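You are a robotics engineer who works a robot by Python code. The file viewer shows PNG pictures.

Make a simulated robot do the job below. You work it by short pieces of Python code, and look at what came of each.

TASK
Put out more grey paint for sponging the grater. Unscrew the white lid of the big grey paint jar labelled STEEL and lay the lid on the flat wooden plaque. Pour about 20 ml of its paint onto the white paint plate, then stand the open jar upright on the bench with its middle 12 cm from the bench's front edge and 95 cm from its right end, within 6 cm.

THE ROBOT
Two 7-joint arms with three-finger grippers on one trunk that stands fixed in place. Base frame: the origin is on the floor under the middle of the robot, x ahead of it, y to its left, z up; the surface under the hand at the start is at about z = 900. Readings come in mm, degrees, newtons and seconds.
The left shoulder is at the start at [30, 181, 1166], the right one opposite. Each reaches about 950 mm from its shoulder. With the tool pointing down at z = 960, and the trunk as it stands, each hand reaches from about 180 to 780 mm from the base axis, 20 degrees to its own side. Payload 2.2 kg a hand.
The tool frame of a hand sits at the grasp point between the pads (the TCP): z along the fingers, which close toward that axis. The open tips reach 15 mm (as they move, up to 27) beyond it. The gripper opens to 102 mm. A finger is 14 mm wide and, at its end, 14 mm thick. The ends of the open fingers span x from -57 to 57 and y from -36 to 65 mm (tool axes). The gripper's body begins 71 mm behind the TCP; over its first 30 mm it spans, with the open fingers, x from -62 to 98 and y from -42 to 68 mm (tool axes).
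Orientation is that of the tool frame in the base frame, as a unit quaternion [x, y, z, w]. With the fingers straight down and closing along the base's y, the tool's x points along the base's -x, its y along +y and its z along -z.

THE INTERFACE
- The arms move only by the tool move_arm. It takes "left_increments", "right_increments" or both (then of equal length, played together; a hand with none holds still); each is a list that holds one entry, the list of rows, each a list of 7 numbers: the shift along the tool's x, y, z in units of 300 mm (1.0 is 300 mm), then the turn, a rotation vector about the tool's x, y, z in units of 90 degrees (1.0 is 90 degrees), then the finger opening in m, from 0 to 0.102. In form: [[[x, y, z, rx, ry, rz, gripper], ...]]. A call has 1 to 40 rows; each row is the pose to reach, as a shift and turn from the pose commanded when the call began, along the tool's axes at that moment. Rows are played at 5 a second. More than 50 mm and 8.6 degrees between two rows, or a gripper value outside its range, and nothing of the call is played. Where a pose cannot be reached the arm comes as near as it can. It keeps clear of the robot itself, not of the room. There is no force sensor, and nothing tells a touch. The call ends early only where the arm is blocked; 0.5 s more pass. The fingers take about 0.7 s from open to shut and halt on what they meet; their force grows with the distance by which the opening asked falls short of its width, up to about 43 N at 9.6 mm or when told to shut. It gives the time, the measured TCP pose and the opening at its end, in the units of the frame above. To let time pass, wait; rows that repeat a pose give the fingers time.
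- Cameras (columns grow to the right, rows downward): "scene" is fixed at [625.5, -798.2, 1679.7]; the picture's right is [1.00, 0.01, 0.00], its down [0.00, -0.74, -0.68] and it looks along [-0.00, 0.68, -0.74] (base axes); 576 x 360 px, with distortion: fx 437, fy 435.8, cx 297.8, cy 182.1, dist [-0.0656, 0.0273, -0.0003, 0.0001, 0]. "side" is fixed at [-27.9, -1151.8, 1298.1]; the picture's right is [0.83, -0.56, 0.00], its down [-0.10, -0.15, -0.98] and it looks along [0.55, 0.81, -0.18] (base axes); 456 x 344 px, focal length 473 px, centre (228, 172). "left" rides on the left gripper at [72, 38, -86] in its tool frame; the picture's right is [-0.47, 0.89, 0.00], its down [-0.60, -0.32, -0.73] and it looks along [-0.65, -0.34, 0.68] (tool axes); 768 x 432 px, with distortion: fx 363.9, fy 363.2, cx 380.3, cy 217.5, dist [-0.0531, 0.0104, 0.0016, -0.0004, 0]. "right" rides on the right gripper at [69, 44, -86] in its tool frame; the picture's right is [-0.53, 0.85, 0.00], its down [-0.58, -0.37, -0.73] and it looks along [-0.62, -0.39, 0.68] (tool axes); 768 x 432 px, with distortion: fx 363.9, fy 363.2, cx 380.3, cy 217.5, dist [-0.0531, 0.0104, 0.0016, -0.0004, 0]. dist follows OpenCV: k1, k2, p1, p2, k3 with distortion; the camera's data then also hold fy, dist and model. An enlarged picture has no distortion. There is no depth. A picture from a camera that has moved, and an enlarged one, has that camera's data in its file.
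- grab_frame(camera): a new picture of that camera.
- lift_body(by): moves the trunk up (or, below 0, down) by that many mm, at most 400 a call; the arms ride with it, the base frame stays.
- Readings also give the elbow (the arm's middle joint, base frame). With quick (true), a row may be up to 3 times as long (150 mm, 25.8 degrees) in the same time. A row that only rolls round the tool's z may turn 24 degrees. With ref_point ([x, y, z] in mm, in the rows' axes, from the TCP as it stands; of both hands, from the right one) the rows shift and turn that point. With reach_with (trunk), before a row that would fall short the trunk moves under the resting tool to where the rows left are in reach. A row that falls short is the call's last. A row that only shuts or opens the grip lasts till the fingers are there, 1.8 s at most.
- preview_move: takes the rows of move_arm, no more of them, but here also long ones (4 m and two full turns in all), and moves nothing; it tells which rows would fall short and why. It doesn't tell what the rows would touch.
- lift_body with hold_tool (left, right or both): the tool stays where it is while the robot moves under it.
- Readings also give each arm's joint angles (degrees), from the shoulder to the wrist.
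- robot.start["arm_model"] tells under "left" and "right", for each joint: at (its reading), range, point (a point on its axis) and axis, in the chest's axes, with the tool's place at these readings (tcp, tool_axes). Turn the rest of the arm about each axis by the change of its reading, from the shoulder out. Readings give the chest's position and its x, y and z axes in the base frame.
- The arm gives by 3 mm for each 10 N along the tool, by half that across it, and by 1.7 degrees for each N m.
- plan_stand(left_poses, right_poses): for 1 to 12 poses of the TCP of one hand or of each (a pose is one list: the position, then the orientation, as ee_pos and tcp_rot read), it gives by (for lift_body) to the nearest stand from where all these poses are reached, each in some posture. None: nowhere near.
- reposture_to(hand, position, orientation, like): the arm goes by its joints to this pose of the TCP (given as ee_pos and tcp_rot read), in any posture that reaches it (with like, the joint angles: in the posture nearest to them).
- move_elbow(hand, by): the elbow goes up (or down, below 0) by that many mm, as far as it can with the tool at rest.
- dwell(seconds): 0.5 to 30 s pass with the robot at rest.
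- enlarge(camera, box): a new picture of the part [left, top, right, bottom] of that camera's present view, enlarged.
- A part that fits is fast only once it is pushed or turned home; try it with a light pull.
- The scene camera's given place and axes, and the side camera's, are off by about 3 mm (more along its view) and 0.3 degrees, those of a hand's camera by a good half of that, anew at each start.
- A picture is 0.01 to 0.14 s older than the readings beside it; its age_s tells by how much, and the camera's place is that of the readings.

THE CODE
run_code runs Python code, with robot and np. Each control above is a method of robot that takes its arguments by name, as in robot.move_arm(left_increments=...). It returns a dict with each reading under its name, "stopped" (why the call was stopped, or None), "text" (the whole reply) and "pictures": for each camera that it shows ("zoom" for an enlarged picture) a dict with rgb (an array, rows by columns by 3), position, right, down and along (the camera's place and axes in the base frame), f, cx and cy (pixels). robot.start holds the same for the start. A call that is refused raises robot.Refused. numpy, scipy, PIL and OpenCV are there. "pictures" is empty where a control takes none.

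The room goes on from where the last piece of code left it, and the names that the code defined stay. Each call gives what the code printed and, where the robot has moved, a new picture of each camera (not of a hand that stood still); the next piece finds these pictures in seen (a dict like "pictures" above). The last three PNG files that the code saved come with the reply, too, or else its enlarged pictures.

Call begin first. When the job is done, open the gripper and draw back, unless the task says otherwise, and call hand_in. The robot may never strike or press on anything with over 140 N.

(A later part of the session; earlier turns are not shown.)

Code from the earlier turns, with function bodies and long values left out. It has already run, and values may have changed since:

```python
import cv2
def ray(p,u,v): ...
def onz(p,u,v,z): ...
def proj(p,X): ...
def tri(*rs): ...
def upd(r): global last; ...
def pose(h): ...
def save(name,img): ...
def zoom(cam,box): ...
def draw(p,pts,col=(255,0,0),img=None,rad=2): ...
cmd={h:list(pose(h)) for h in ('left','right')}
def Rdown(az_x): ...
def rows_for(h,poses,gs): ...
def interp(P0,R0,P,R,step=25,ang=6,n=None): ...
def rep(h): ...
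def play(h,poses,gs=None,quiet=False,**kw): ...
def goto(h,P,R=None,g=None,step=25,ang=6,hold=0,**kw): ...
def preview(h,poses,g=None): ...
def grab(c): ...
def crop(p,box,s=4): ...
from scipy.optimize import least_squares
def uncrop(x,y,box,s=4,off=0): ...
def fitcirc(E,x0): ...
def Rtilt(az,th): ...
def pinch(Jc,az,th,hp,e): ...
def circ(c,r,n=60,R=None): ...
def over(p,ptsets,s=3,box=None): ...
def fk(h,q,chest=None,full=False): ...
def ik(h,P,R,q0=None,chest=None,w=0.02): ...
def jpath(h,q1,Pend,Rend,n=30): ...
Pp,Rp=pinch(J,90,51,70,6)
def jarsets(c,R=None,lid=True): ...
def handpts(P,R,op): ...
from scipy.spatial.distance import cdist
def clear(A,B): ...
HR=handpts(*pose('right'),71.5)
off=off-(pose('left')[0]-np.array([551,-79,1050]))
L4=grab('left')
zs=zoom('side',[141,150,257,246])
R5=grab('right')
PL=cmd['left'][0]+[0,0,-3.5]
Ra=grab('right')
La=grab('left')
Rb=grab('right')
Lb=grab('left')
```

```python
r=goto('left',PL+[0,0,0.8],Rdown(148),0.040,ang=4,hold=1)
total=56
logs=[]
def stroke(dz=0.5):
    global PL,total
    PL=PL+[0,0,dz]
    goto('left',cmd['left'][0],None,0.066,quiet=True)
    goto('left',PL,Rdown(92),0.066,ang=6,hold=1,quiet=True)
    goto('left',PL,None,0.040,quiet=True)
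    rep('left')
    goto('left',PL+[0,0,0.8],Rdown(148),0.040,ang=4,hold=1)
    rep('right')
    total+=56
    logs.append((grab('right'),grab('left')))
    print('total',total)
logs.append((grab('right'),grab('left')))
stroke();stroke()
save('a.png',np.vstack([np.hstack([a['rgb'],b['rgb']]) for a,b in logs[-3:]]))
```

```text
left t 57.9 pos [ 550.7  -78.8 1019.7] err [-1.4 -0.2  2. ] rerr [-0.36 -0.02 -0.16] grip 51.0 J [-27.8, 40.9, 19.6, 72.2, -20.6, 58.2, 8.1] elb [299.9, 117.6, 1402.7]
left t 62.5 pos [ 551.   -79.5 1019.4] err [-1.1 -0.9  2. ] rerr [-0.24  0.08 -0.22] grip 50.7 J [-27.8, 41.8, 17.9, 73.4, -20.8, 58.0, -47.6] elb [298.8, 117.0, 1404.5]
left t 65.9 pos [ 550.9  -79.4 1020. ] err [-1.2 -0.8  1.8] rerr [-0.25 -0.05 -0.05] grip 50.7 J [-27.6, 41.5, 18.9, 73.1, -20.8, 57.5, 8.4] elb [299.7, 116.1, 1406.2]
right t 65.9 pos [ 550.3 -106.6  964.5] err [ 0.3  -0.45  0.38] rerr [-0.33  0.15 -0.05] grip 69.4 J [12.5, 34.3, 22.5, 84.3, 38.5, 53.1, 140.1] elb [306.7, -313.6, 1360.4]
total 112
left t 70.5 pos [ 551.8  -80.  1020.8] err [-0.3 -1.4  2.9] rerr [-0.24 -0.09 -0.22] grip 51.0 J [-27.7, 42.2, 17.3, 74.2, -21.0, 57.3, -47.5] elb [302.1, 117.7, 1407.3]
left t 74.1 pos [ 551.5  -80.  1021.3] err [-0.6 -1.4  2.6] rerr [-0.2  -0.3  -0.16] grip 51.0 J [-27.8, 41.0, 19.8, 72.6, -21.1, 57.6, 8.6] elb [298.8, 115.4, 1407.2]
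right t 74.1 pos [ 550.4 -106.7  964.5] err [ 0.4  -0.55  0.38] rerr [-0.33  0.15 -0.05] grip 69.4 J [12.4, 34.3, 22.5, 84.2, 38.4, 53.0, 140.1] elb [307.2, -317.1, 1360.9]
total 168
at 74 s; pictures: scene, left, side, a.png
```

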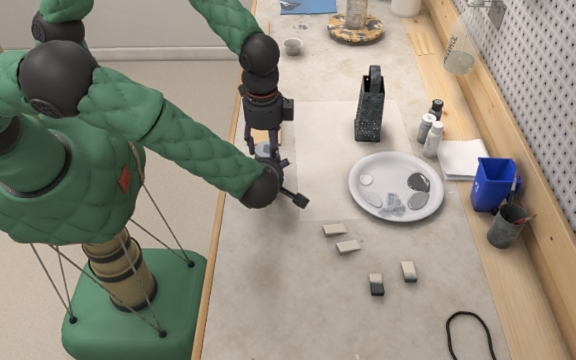

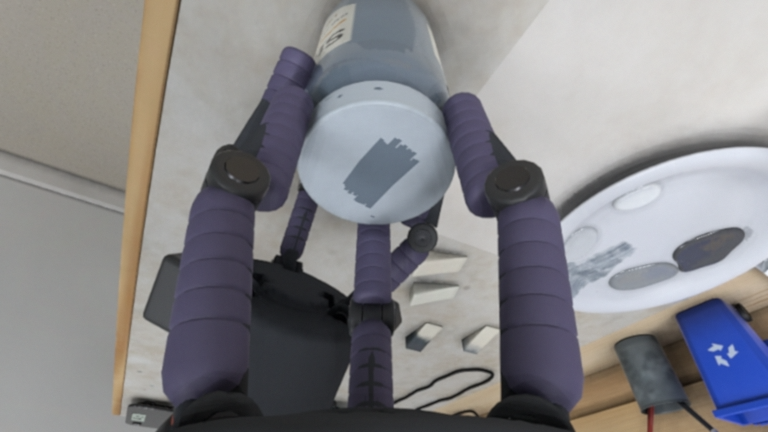

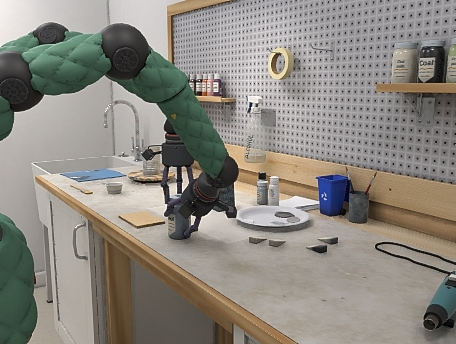

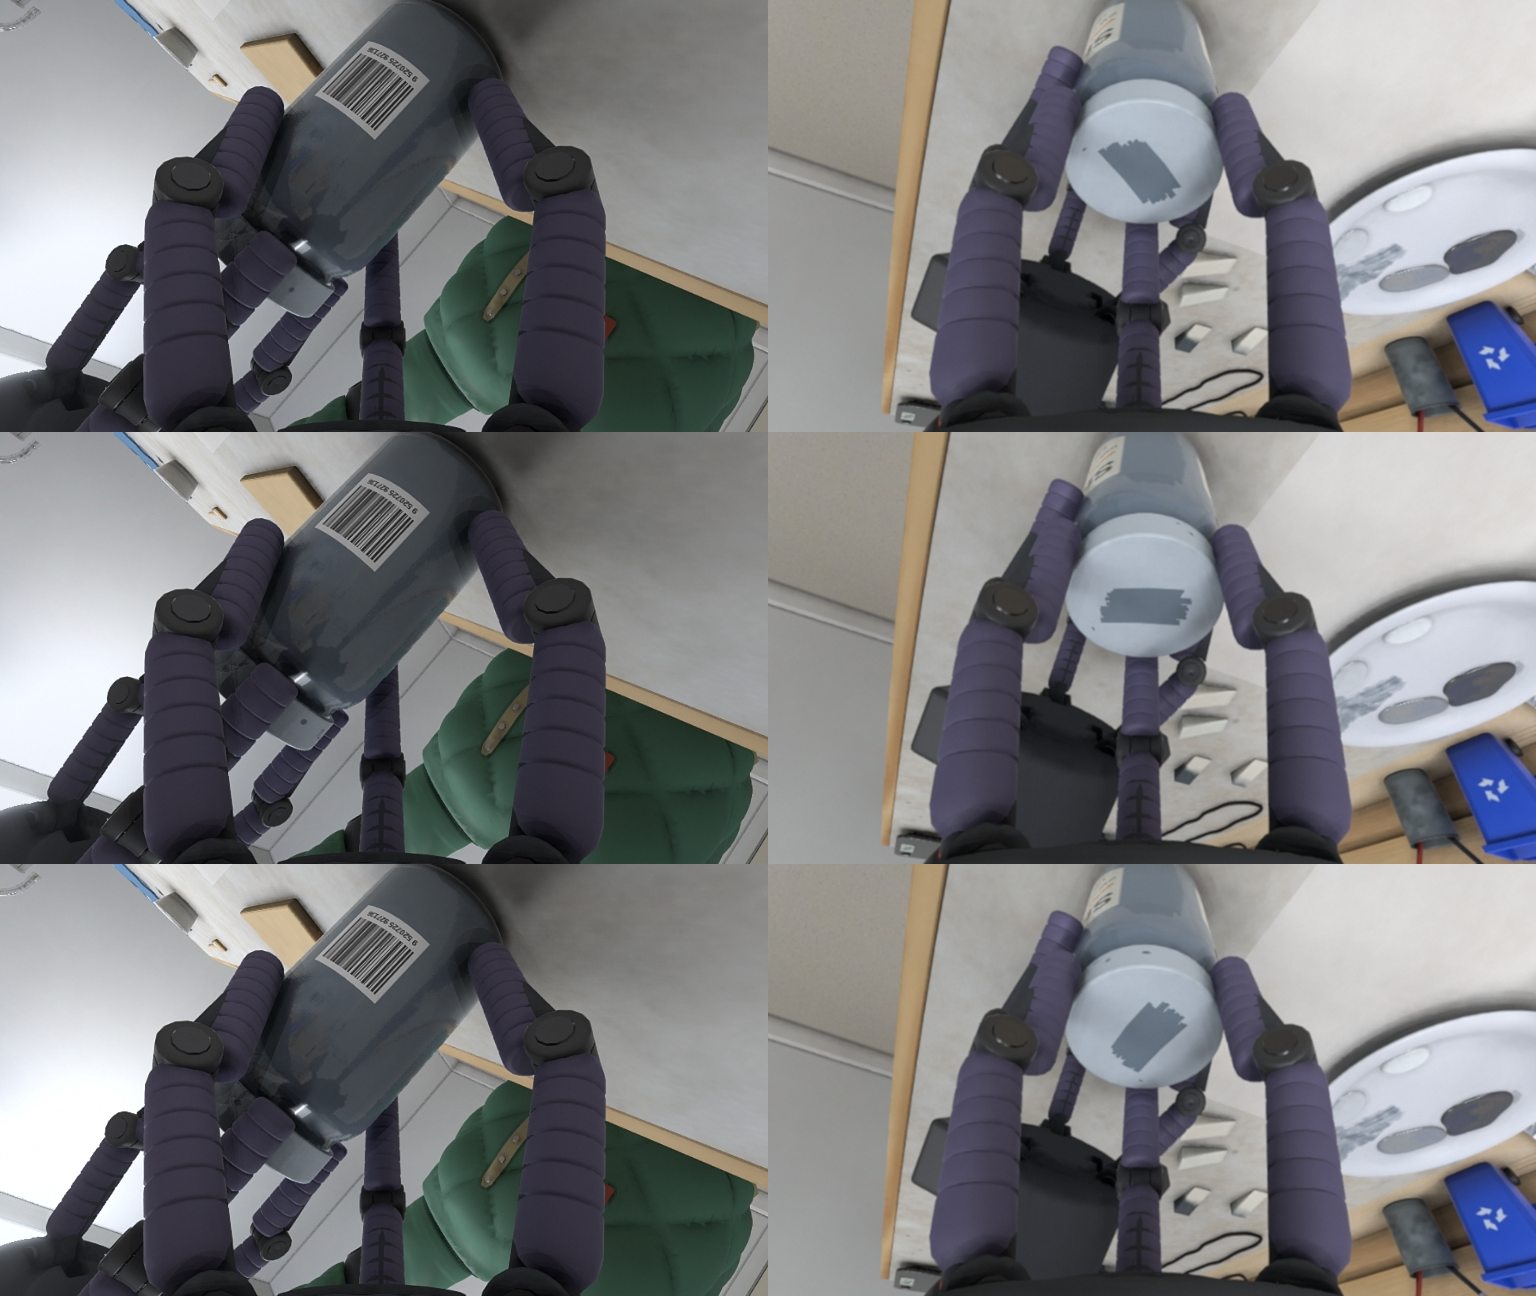

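```python
stroke(0.7);stroke(0.7)
def pulltest(d=4):
    P0=cmd['left'][0].copy();a=zoom('right',[200,180,400,340])
    goto('left',P0+[0,0,d],None,0.040,step=2,hold=1);rep('right')
    b=zoom('right',[200,180,400,340])
    save('b.png',np.hstack([a['rgb'],b['rgb']]))
    return P0
P0=pulltest()
save('a.png',np.vstack([np.hstack([a['rgb'],b['rgb']]) for a,b in logs[-2:]]))
```

```text
left t 80.3 pos [ 550.2  -78.1 1021.7] err [-1.9  0.5  3.1] rerr [-0.16  0.16  0.11] grip 52.0 J [-27.7, 42.0, 17.9, 73.6, -20.9, 57.8, -47.3] elb [300.8, 115.7, 1404.0]
left t 84.1 pos [ 550.7  -78.6 1023.3] err [-1.4  0.   3.9] rerr [-0.28 -0.16 -0.05] grip 51.5 J [-27.8, 40.6, 20.4, 72.2, -20.8, 57.8, 8.4] elb [300.3, 116.8, 1404.2]
right t 84.1 pos [ 550.5 -106.9  964.5] err [ 0.5  -0.75  0.38] rerr [-0.43  0.1  -0.21] grip 69.4 J [12.5, 34.3, 22.5, 84.2, 38.4, 53.0, 140.1] elb [305.1, -318.5, 1360.1]
total 224
left t 88.7 pos [ 549.5  -78.7 1021.5] err [-2.6 -0.1  2.2] rerr [ 0.08  0.24 -0.06] grip 51.7 J [-27.8, 41.9, 18.4, 72.9, -21.0, 58.2, -47.3] elb [300.0, 116.7, 1408.2]
left t 92.1 pos [ 550.7  -78.2 1021.6] err [-1.4  0.4  1.5] rerr [-0.19  0.17 -0.16] grip 51.7 J [-27.7, 40.6, 20.8, 71.4, -20.6, 58.4, 8.1] elb [300.1, 117.3, 1406.0]
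right t 92.1 pos [ 550.4 -107.   964.5] err [ 0.4  -0.85  0.38] rerr [-0.33  0.2  -0.16] grip 69.4 J [12.5, 34.2, 22.5, 84.3, 38.5, 52.9, 140.1] elb [305.1, -318.5, 1360.1]
total 280
left t 93.3 pos [ 551.7  -78.6 1026.7] err [-0.4  0.   2.6] rerr [-0.08  0.14 -0.16] grip 51.7 J [-27.8, 40.5, 20.6, 71.3, -20.6, 58.9, 8.1] elb [298.6, 116.6, 1404.9]
right t 93.3 pos [ 550.3 -107.3  964.4] err [ 0.3  -1.15  0.28] rerr [-0.18  0.05 -0.1 ] grip 69.4 J [12.6, 34.2, 22.5, 84.3, 38.6, 53.1, 139.9] elb [305.1, -318.5, 1360.1]
at 93 s; pictures: scene, left, side, b.png, a.png
```

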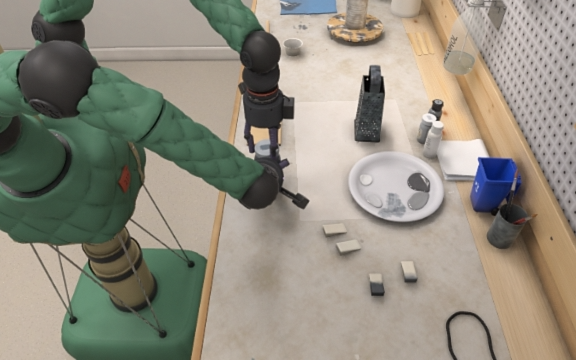

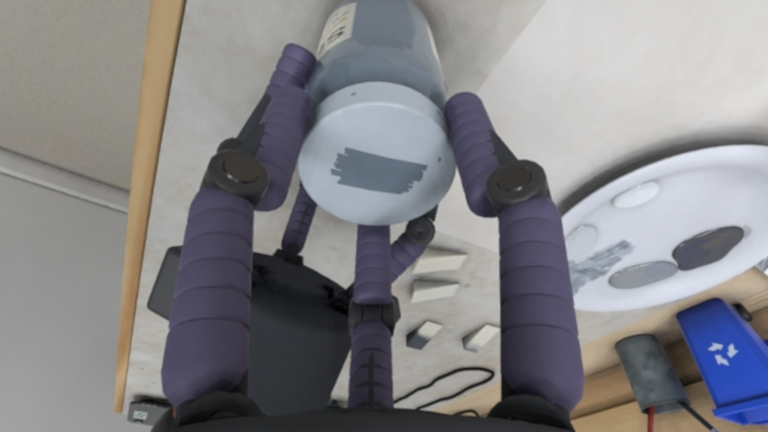

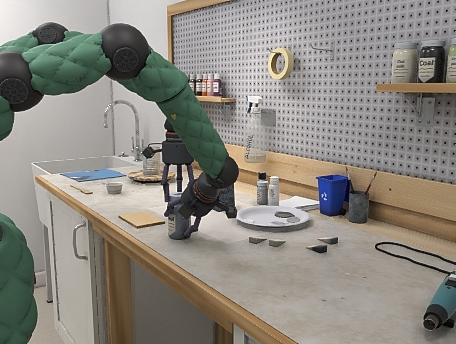

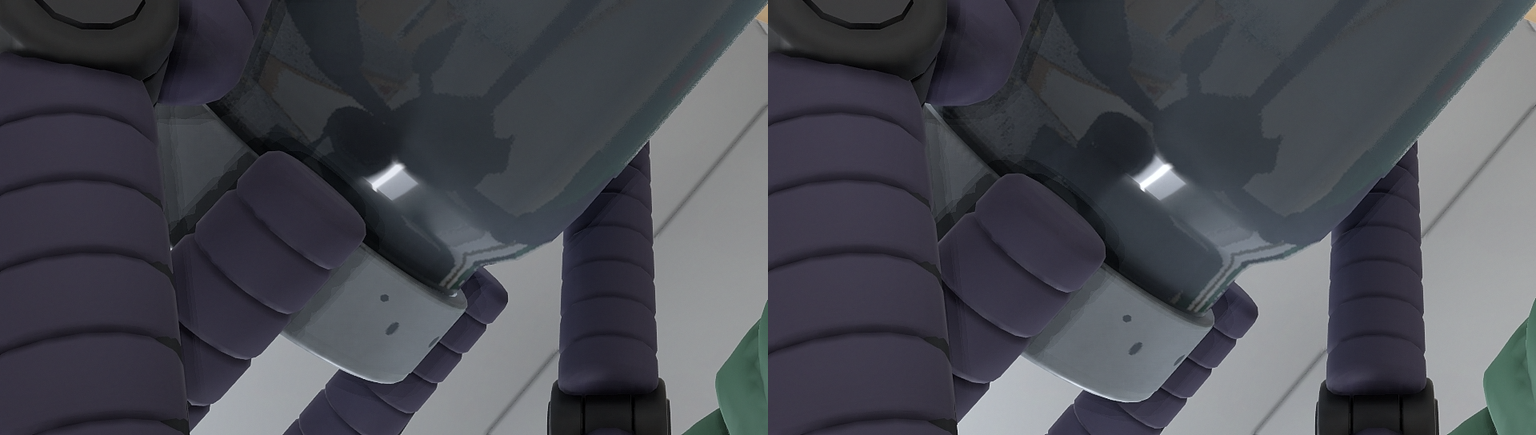

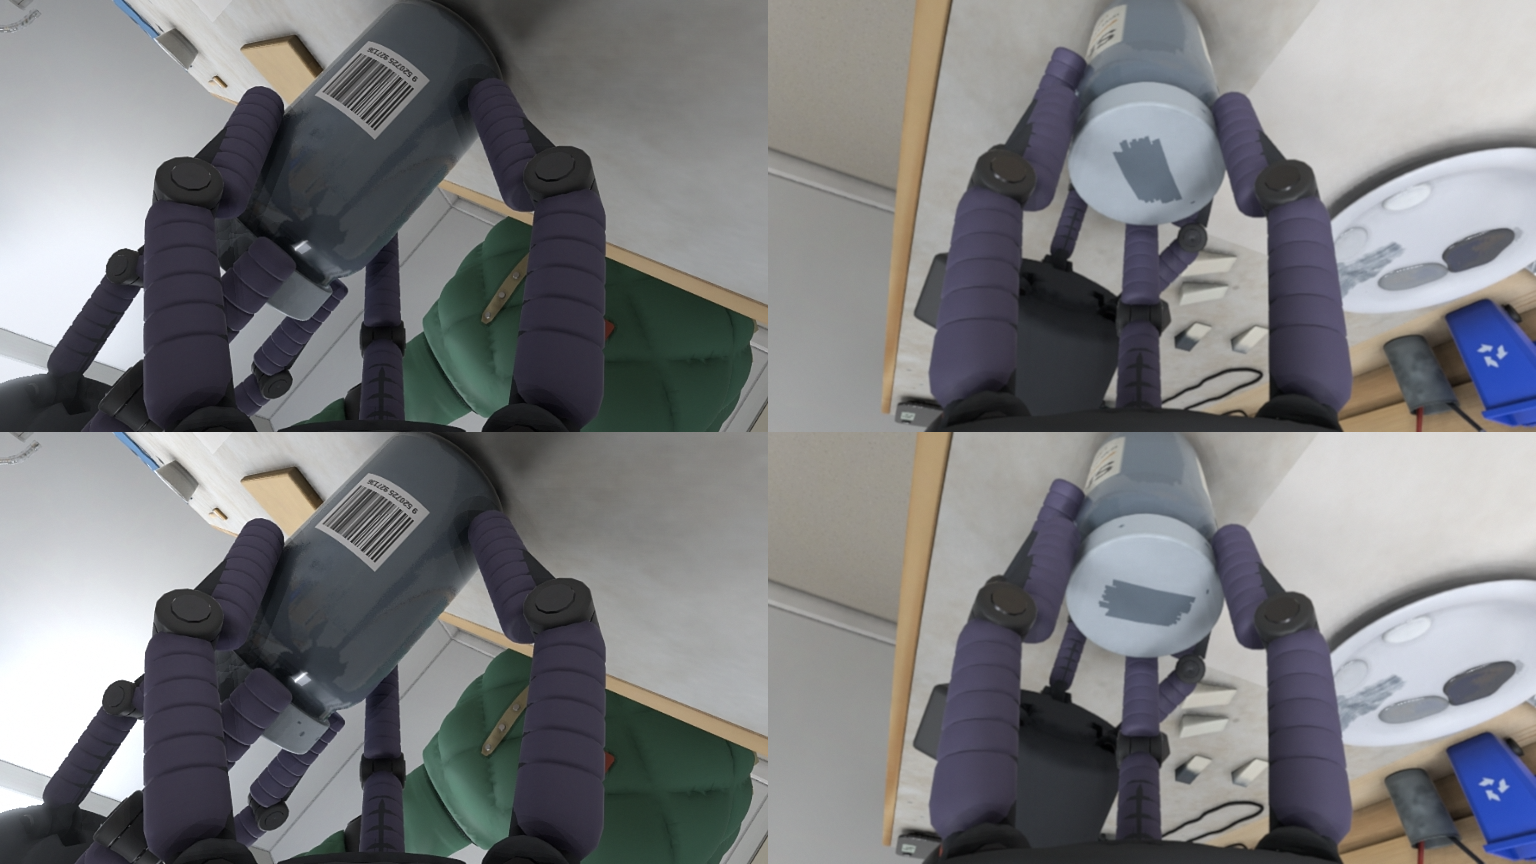

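```python
r=goto('left',P0+[0,0,12],None,0.040,step=2,hold=1);rep('right')
a=zoom('right',[200,180,400,340])
if abs(pose('right')[0][2]-964.4)<1.5:
    r=goto('left',P0+[0,0,60],None,0.040,step=8,hold=1);rep('right')
b=zoom('right',[200,180,400,340])
save('b.png',np.hstack([a['rgb'],b['rgb']]))
Lo=zoom('left',[270,0,490,160]);save('a.png',Lo['rgb'])
```

```text
left t 96.5 pos [ 550.8  -78.2 1034.6] err [-1.3  0.4  2.5] rerr [-0.08  0.14 -0.16] grip 51.7 J [-28.1, 40.1, 20.2, 71.2, -20.3, 59.7, 7.9] elb [295.3, 118.2, 1405.7]
right t 96.5 pos [ 550.3 -107.4  964.4] err [ 0.3  -1.25  0.28] rerr [-0.33  0.05 -0.1 ] grip 69.4 J [12.6, 34.2, 22.5, 84.3, 38.5, 53.0, 139.9] elb [305.1, -318.5, 1360.1]
left t 98.4 pos [ 551.6  -79.6 1082.2] err [-0.5 -1.   2.1] rerr [-0.08  0.14 -0.16] grip 51.3 J [-29.5, 38.1, 17.9, 70.2, -19.0, 65.2, 7.0] elb [282.6, 122.6, 1423.2]
right t 98.4 pos [ 550.3 -107.4  964.4] err [ 0.3  -1.25  0.28] rerr [-0.33  0.05 -0.1 ] grip 69.4 J [12.6, 34.2, 22.5, 84.3, 38.5, 53.1, 140.0] elb [305.1, -318.5, 1360.1]
at 99 s; pictures: scene, left, side, b.png, a.png
```

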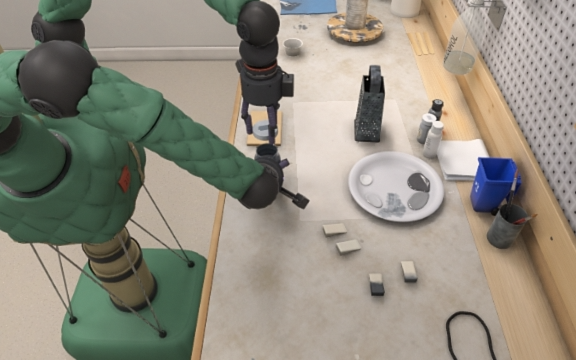

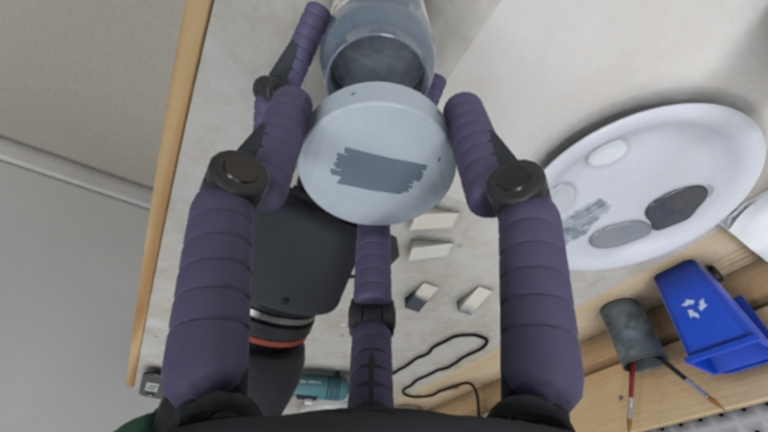

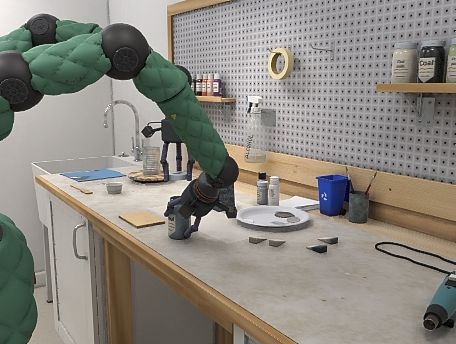

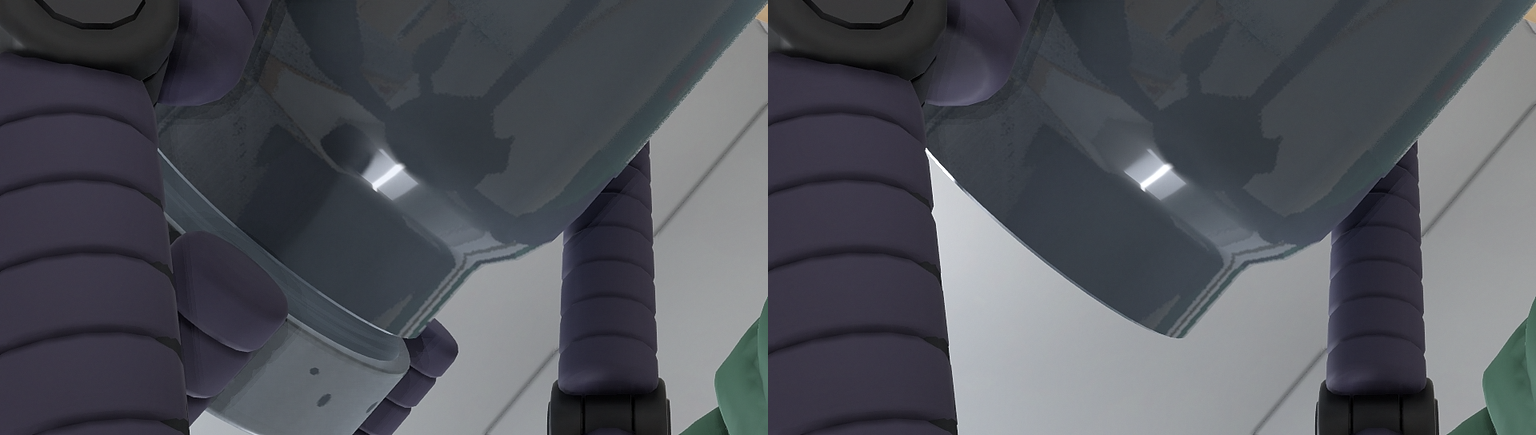

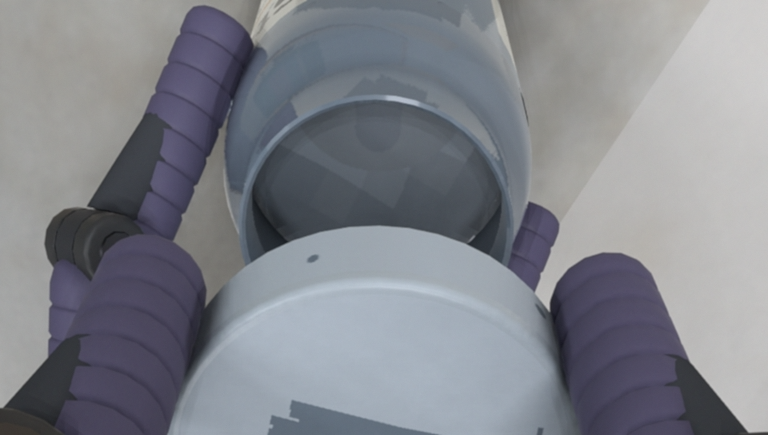

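```python
off=np.array([0.9,0.5,-2.3])
r=goto('left',np.array([531,116,1070])+off,Rdown(148),0.040,step=25)
Lp1=grab('left')
r=goto('left',np.array([531,116,950])+off,Rdown(148),0.040,step=20)
zs=zoom('side',[105,175,181,233]);zc=zoom('scene',[219,90,315,150])
save('a.png',cv2.resize(zs['rgb'],None,fx=2,fy=2,interpolation=cv2.INTER_CUBIC));save('b.png',zc['rgb'])
```

```text
left t 103.2 pos [ 530.8  116.7 1071. ] err [-1.1  0.2  3.3] rerr [-0.19  0.17 -0.16] grip 51.3 J [-11.9, 19.5, 22.0, 87.6, -23.2, 57.3, -6.6] elb [239.6, 238.9, 1457.2]
left t 105.2 pos [530.8 117.9 949.7] err [-1.1  1.4  2. ] rerr [-0.14 -0.08 -0.16] grip 51.5 J [-7.5, 30.4, 20.5, 92.6, -29.8, 42.9, -1.7] elb [291.6, 235.0, 1410.9]
at 105 s; pictures: scene, left, side, a.png, b.png
```

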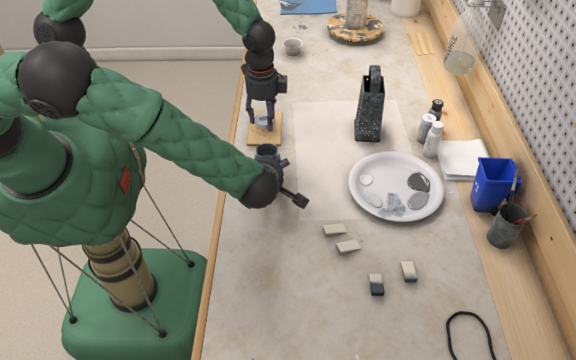

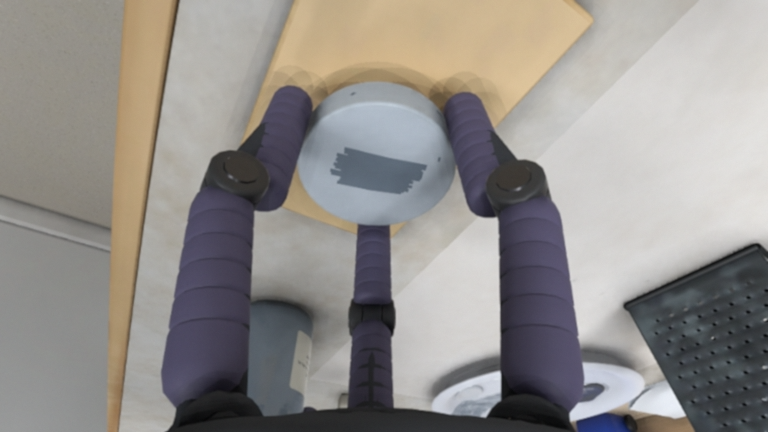

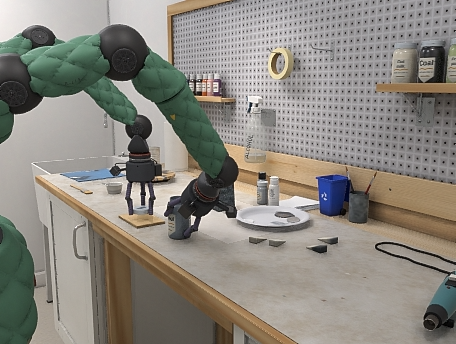

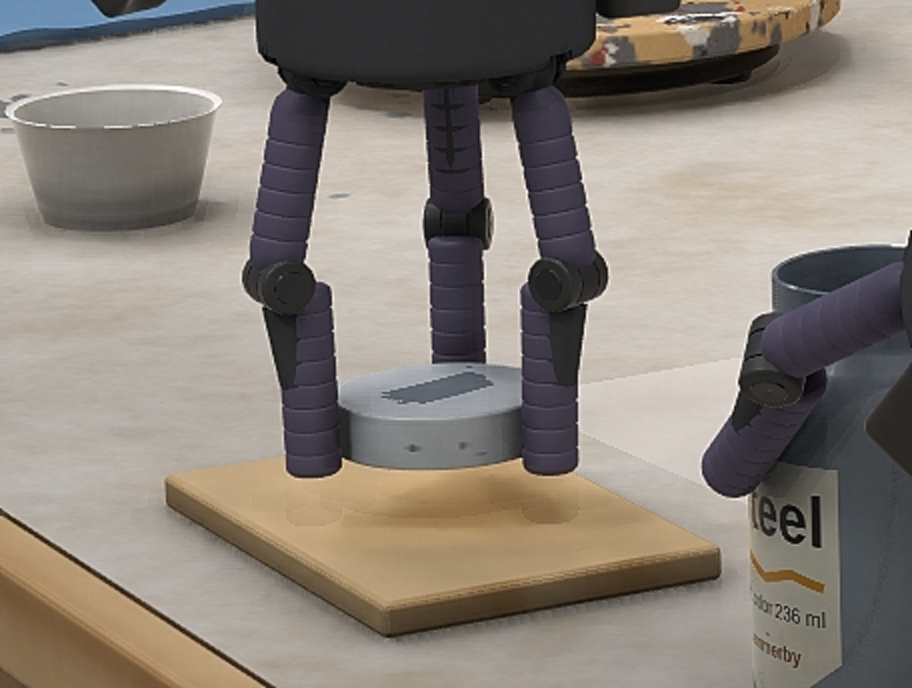

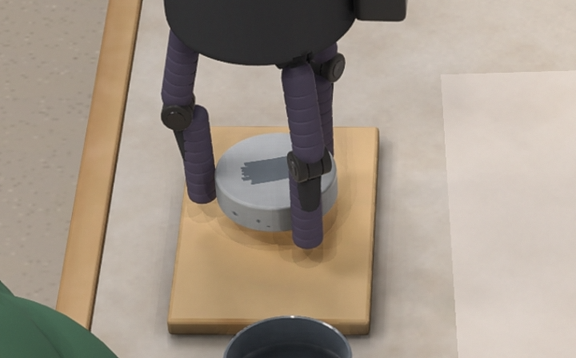

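```python
Pd=cmd['left'][0]+[0,-1,-12.5]
r=goto('left',Pd,None,0.040,step=4,hold=1)
zs1=zoom('side',[105,175,181,233])
r=goto('left',Pd,None,0.056)
r=goto('left',Pd,None,0.070,hold=1)
r=goto('left',Pd+[0,0,110],None,0.070,step=15)
zs=zoom('side',[105,175,181,233]);zc=zoom('scene',[219,90,315,150])
save('a.png',np.hstack([zs1['rgb'],zs['rgb']]));save('b.png',zc['rgb'])
```

```text
left t 109.2 pos [532.  115.1 937.3] err [ 0.1 -0.4  2.1] rerr [-0.11  0.03 -0.16] grip 51.2 J [-7.3, 31.5, 21.1, 92.0, -30.5, 41.9, -0.9] elb [298.0, 231.3, 1405.2]
left t 110.5 pos [532.2 115.  937.3] err [ 0.3 -0.5  2.1] rerr [-0.11  0.03 -0.16] grip 53.8 J [-7.3, 31.6, 21.0, 91.9, -30.4, 42.1, -1.0] elb [298.0, 231.3, 1405.2]
left t 111.2 pos [532.3 115.6 936.8] err [0.4 0.1 1.6] rerr [-0.08  0.14 -0.16] grip 68.2 J [-7.3, 31.7, 21.0, 91.8, -30.4, 42.1, -1.0] elb [299.2, 234.0, 1400.5]
left t 113.4 pos [ 530.3  114.5 1045.8] err [-1.6 -1.   0.6] rerr [-0.11  0.03 -0.16] grip 68.2 J [-11.4, 24.1, 15.9, 92.2, -24.4, 54.3, -5.3] elb [250.2, 237.9, 1450.9]
at 113 s; pictures: scene, left, side, a.png, b.png
```

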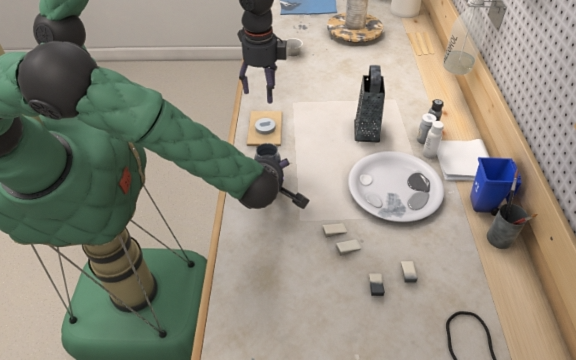

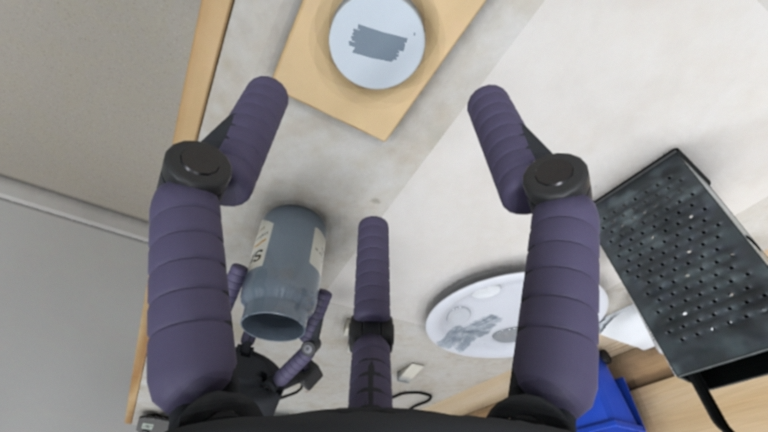

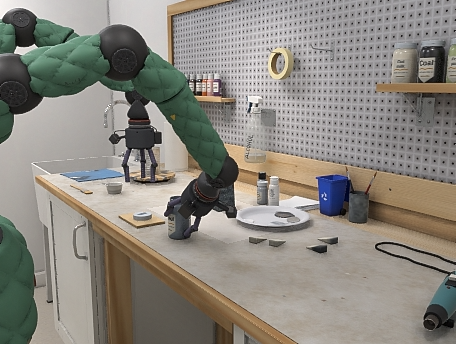

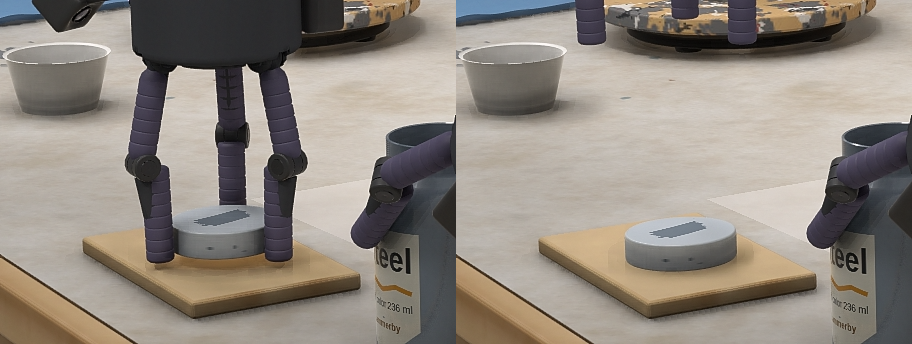

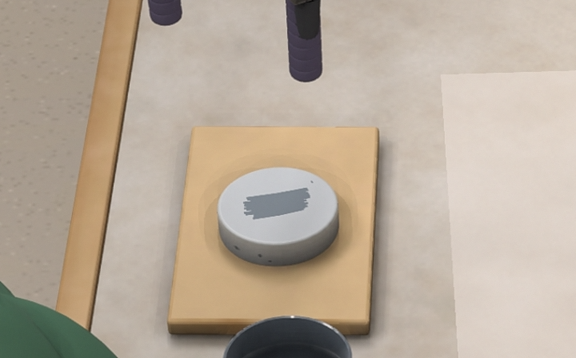

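```python
r=goto('right',Pp,Rp,0.074,hold=1)
r=goto('right',Pp,Rp,0.088,hold=1)
r=goto('right',Pp-Rp.apply([0,0,60])+[0,0,3],Rp,0.088,step=10)
r=goto('right',Pp-Rp.apply([0,0,160])+[0,-20,10],Rp,0.088,step=20)
r=goto('left',np.array([531,116,1080])+off,Rdown(148),0.09,step=25)
r=goto('left',np.array([551,-79,1060])+off,Rdown(150),0.09,step=25)
V1=zoom('left',[295,15,465,150]);save('a.png',cv2.resize(V1['rgb'],None,fx=2,fy=2,interpolation=cv2.INTER_CUBIC))
zs=zoom('side',[141,188,217,246]); zc=zoom('scene',[219,136,315,196])
save('b.png',cv2.resize(zs['rgb'],None,fx=2,fy=2,interpolation=cv2.INTER_CUBIC));save('c.png',cv2.resize(zc['rgb'],None,fx=2,fy=2,interpolation=cv2.INTER_CUBIC))
```

```text
right t 116.5 pos [ 550.6 -106.7  964.3] err [ 0.6  -0.55  0.18] rerr [-0.33  0.26 -0.  ] grip 71.9 J [12.3, 33.8, 22.3, 84.4, 38.3, 53.4, 140.6] elb [304.8, -315.9, 1358.3]
right t 117.8 pos [ 550.1 -107.   964.3] err [ 0.1  -0.85  0.18] rerr [-0.23 -0.1  -0.05] grip 86.1 J [12.4, 33.6, 22.4, 84.6, 38.5, 53.3, 140.1] elb [304.8, -315.9, 1358.3]
right t 119.7 pos [ 551.6 -153.4 1005.5] err [ 1.6  -0.62  0.62] rerr [-0.23 -0.15  0.05] grip 86.1 J [15.5, 30.2, 19.4, 84.5, 34.8, 59.8, 142.8] elb [282.9, -333.4, 1380.1]
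right t 121.6 pos [ 551.2 -249.6 1075.2] err [1.2  0.89 0.38] rerr [-0.23 -0.1  -0.05] grip 86.1 J [22.2, 28.1, 13.0, 79.2, 29.5, 74.2, 145.8] elb [251.8, -366.4, 1398.9]
left t 122.8 pos [ 531.   115.5 1079.7] err [-0.9 -1.   2. ] rerr [ 0.06  0.22 -0.16] grip 88.4 J [-12.7, 22.5, 14.3, 91.5, -23.1, 58.5, -6.2] elb [240.3, 241.9, 1461.4]
left t 125.1 pos [ 551.5  -79.2 1061.4] err [-0.4 -0.7  3.7] rerr [-0.09 -0.33 -0.02] grip 88.4 J [-29.1, 40.8, 13.7, 74.3, -19.9, 62.2, 9.9] elb [289.7, 120.4, 1418.3]
at 125 s; pictures: scene, right, left, side, a.png, b.png, c.png
```

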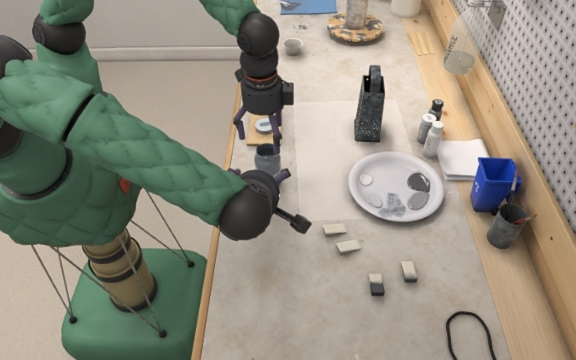

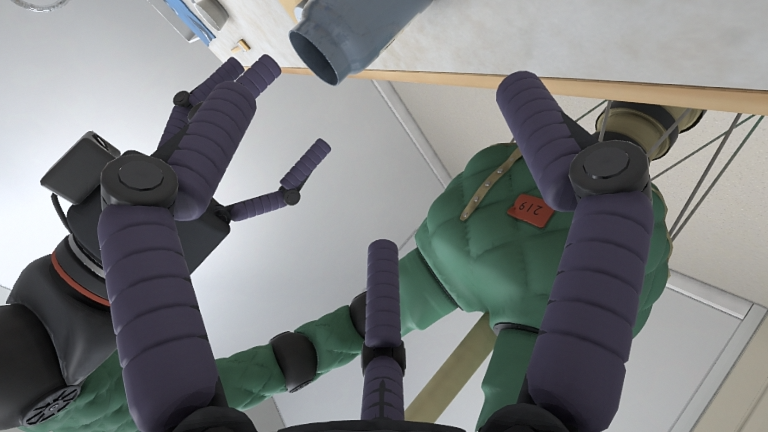

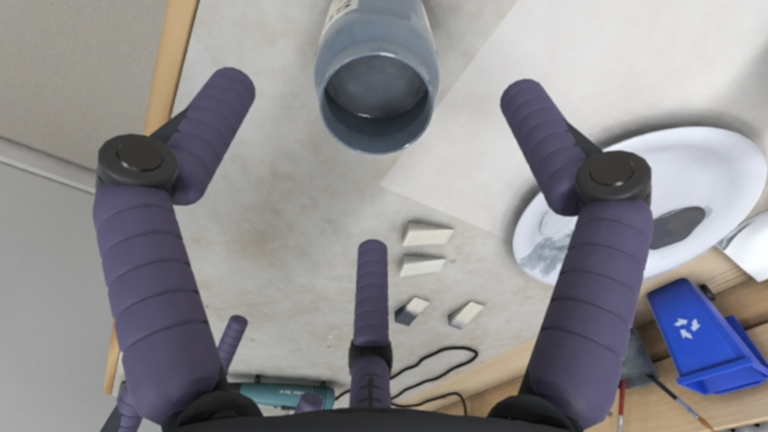

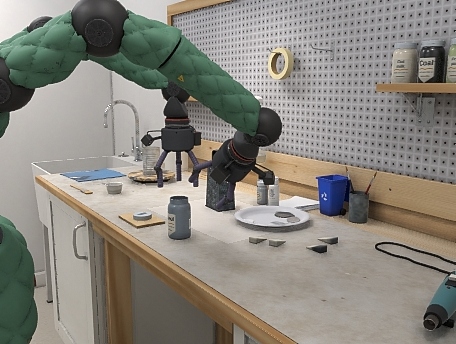

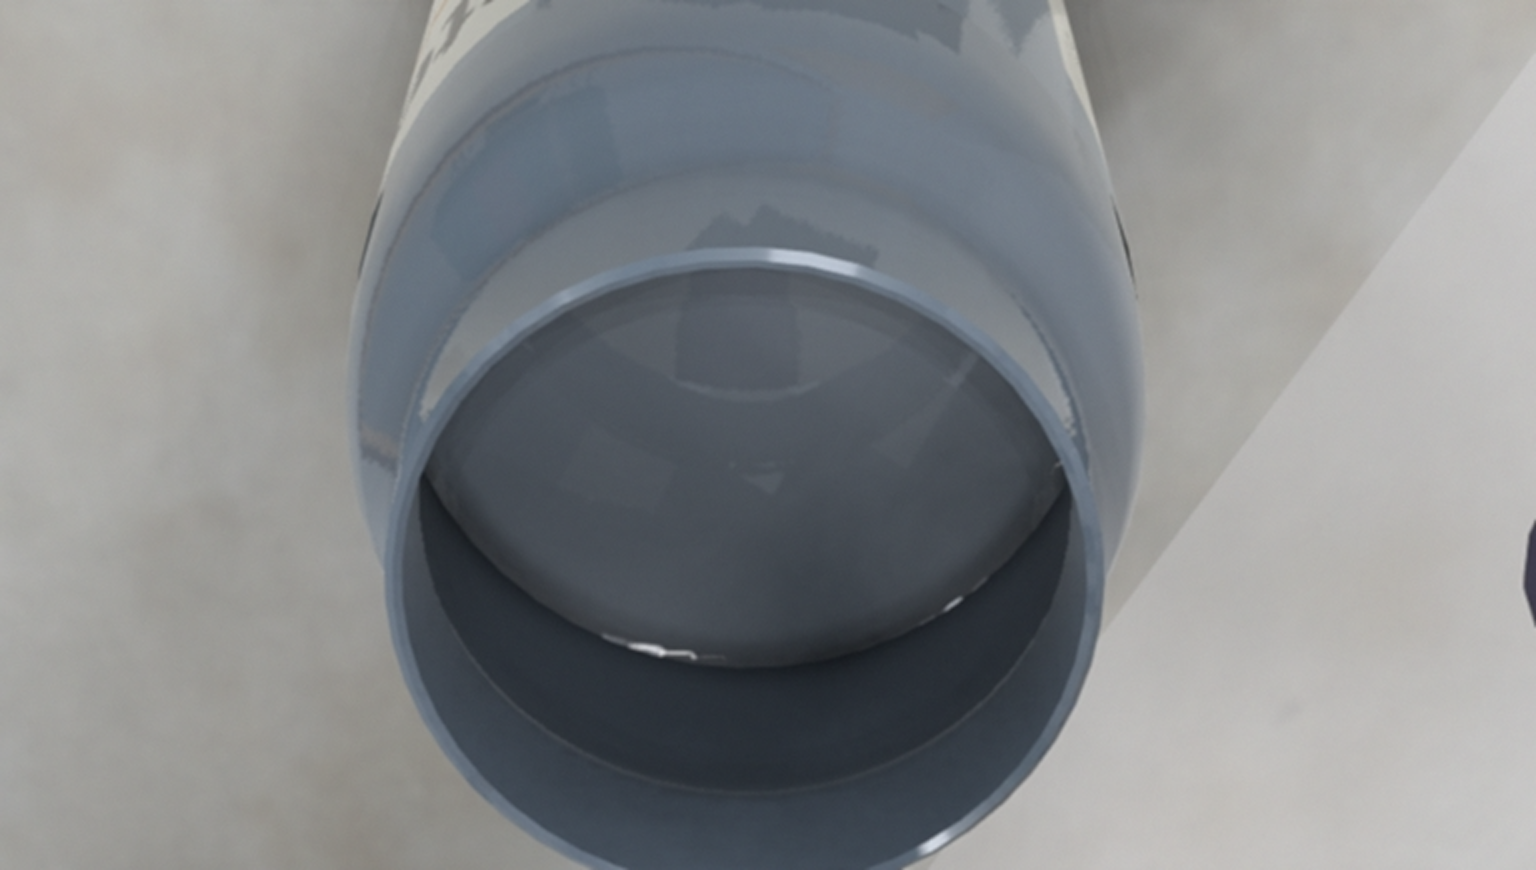

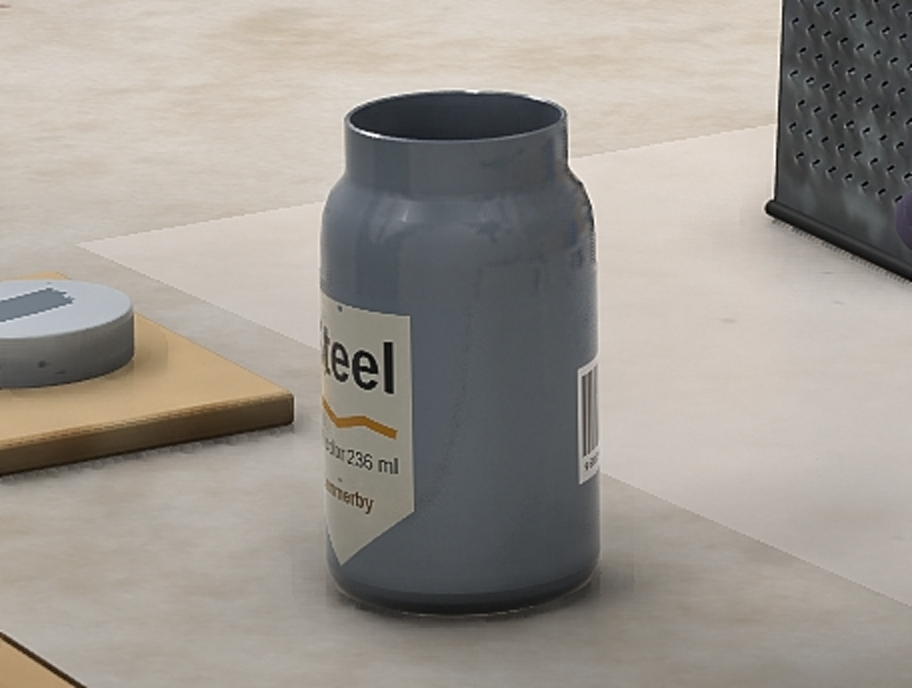

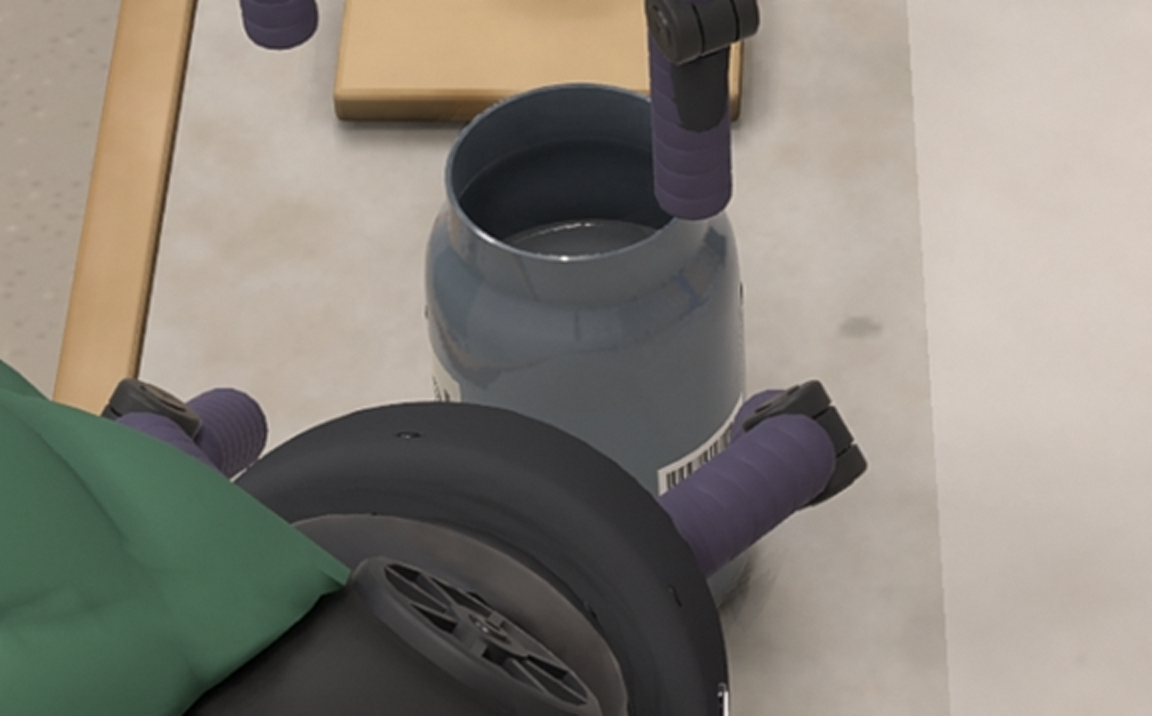

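```python
def u2(pts,s=2): return [((x+0.5)/s-0.5,(y+0.5)/s-0.5) for x,y in pts]
def fit_level(p,rim,lev,x0,Rrim=24.75,Rin=29.3):
    s=least_squares(lambda x:[np.linalg.norm(onz(p,u,v,x[2])[:2]-x[:2])-Rrim for u,v in rim],x0);c=s.x
    s2=least_squares(lambda z:[np.linalg.norm(onz(p,u,v,z[0])[:2]-c[:2])-Rin for u,v in lev],[c[2]-35])
    s3=least_squares(lambda z:[np.linalg.norm(onz(p,u,v,z[0])[:2]-c[:2])-z[1] for u,v in lev],[c[2]-35,29])
    print('rim',c,np.round(s.fun,2),'depth',c[2]-s2.x[0],np.round(s2.fun,2),'free',c[2]-s3.x[0],s3.x[1])
    return c,s2.x[0]
rim=u2([(385,560),(1105,570),(750,248),(575,866),(920,866),(500,331),(1000,340),(440,745),(1055,740)])
lev=u2([(425,475),(520,595),(620,647),(750,667),(880,645),(980,588),(1066,480)])
c,zl=fit_level(V1,rim,lev,[551,-79,1006])
save('a.png',over(V1,[circ(c,24.75,120),circ(c,23.7,120),circ([c[0],c[1],zl],29.3,120),circ(c-[0,0,12],23.7,120)],2))
# side view profile
zs=zoom('side',[141,188,217,246])
d=np.array([551,-79,950])-zs['position'];print('scale',d@zs['along']/zs['f']/2)
```

```text
rim [ 550.01  -79.65 1005.67] [-0.1  -0.12 -0.02  0.21  0.22  0.08  0.2  -0.21 -0.27] depth 40.14521899981423 [ 0.03  0.46  0.11 -0.26 -0.07 -0.02 -0.29] free 39.904500022270895 29.17571981775864
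scale 0.22390148066219492
at 125 s; pictures: a.png
```

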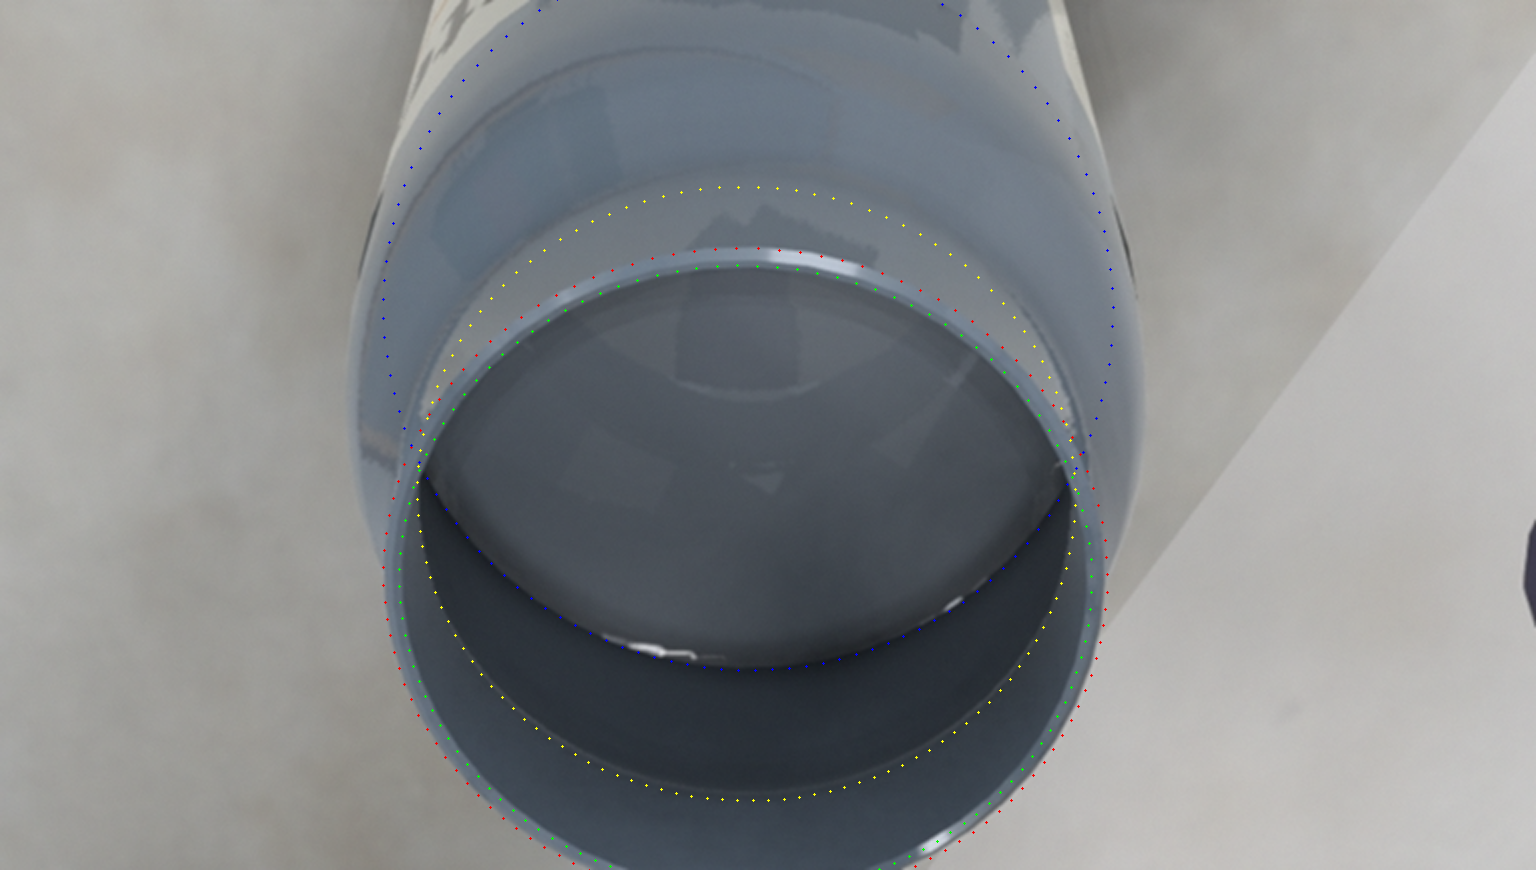

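```python
hs=np.arange(2.5,106,0.5)+0.25
def rin(h): return np.interp(h,[0,3,6,80,84,88,91,94,106],[26,27.5,29.3,29.3,28.9,27.6,26,23.7,23.7])
g=np.arange(-30,30,0.25)+0.125
def vol(th,head=0):
    t=np.radians(th);lipz=106*np.cos(t)-23.7*np.sin(t)+head
    H,X=np.meshgrid(hs,g,indexing='ij');w=2*np.sqrt(np.maximum(rin(H)**2-X**2,0))
    return (w*((H*np.cos(t)-X*np.sin(t))<lipz)).sum()*0.125/1000
V0=(np.pi*rin(hs[hs<65.9])**2).sum()*0.5/1000;print('V0',V0)
for th in range(54,78,2): print(th,[round(V0-vol(th,hd),1) for hd in (0,2,4)])
zp=zoom('scene',[330,60,530,240]);zq=zoom('side',[195,140,385,250])
save('a.png',cv2.resize(zp['rgb'],None,fx=2,fy=2,interpolation=cv2.INTER_CUBIC));save('b.png',cv2.resize(zq['rgb'],None,fx=2,fy=2,interpolation=cv2.INTER_CUBIC))
# rectified top view of the plate from the scene camera
def rect(p,x0,x1,y0,y1,z,s=3):
    xs=np.arange(x0,x1,1/s);ys=np.arange(y1,y0,-1/s);X,Y=np.meshgrid(xs,ys)
    uv=proj(p,np.stack([X.ravel(),Y.ravel(),np.full(X.size,z)],1)).astype(np.float32)
    im=cv2.remap(p['rgb'],uv[:,0].reshape(X.shape),uv[:,1].reshape(X.shape),cv2.INTER_CUBIC)
    for x in range(int(np.ceil(x0/50)*50),x1,50):
        cv2.line(im,(int((x-x0)*s),0),(int((x-x0)*s),10),(255,0,0),1);cv2.putText(im,str(x),(int((x-x0)*s)+2,22),0,0.45,(255,0,0),1)
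    for y in range(int(np.ceil(y0/50)*50),y1,50):
        cv2.line(im,(0,int((y1-y)*s)),(10,int((y1-y)*s)),(255,0,0),1);cv2.putText(im,str(y),(12,int((y1-y)*s)+4),0,0.45,(255,0,0),1)
    return im
zpl0=zoom('scene',[336,142,456,228])
save('c.png',rect(zpl0,720,1000,-220,50,904))
```

```text
V0 170.60281558815535
54 [np.float64(-15.3), np.float64(-23.2), np.float64(-30.9)]
56 [np.float64(-8.6), np.float64(-17.0), np.float64(-25.1)]
58 [np.float64(-1.2), np.float64(-10.0), np.float64(-18.6)]
60 [np.float64(7.2), np.float64(-2.2), np.float64(-11.4)]
62 [np.float64(16.7), np.float64(6.5), np.float64(-3.3)]
64 [np.float64(27.3), np.float64(16.5), np.float64(6.0)]
66 [np.float64(38.7), np.float64(27.6), np.float64(16.5)]
68 [np.float64(50.3), np.float64(39.1), np.float64(27.8)]
70 [np.float64(62.0), np.float64(50.8), np.float64(39.5)]
72 [np.float64(73.6), np.float64(62.5), np.float64(51.2)]
74 [np.float64(85.0), np.float64(74.1), np.float64(62.9)]
76 [np.float64(96.1), np.float64(85.4), np.float64(74.5)]
at 125 s; pictures: a.png, b.png, c.png
```

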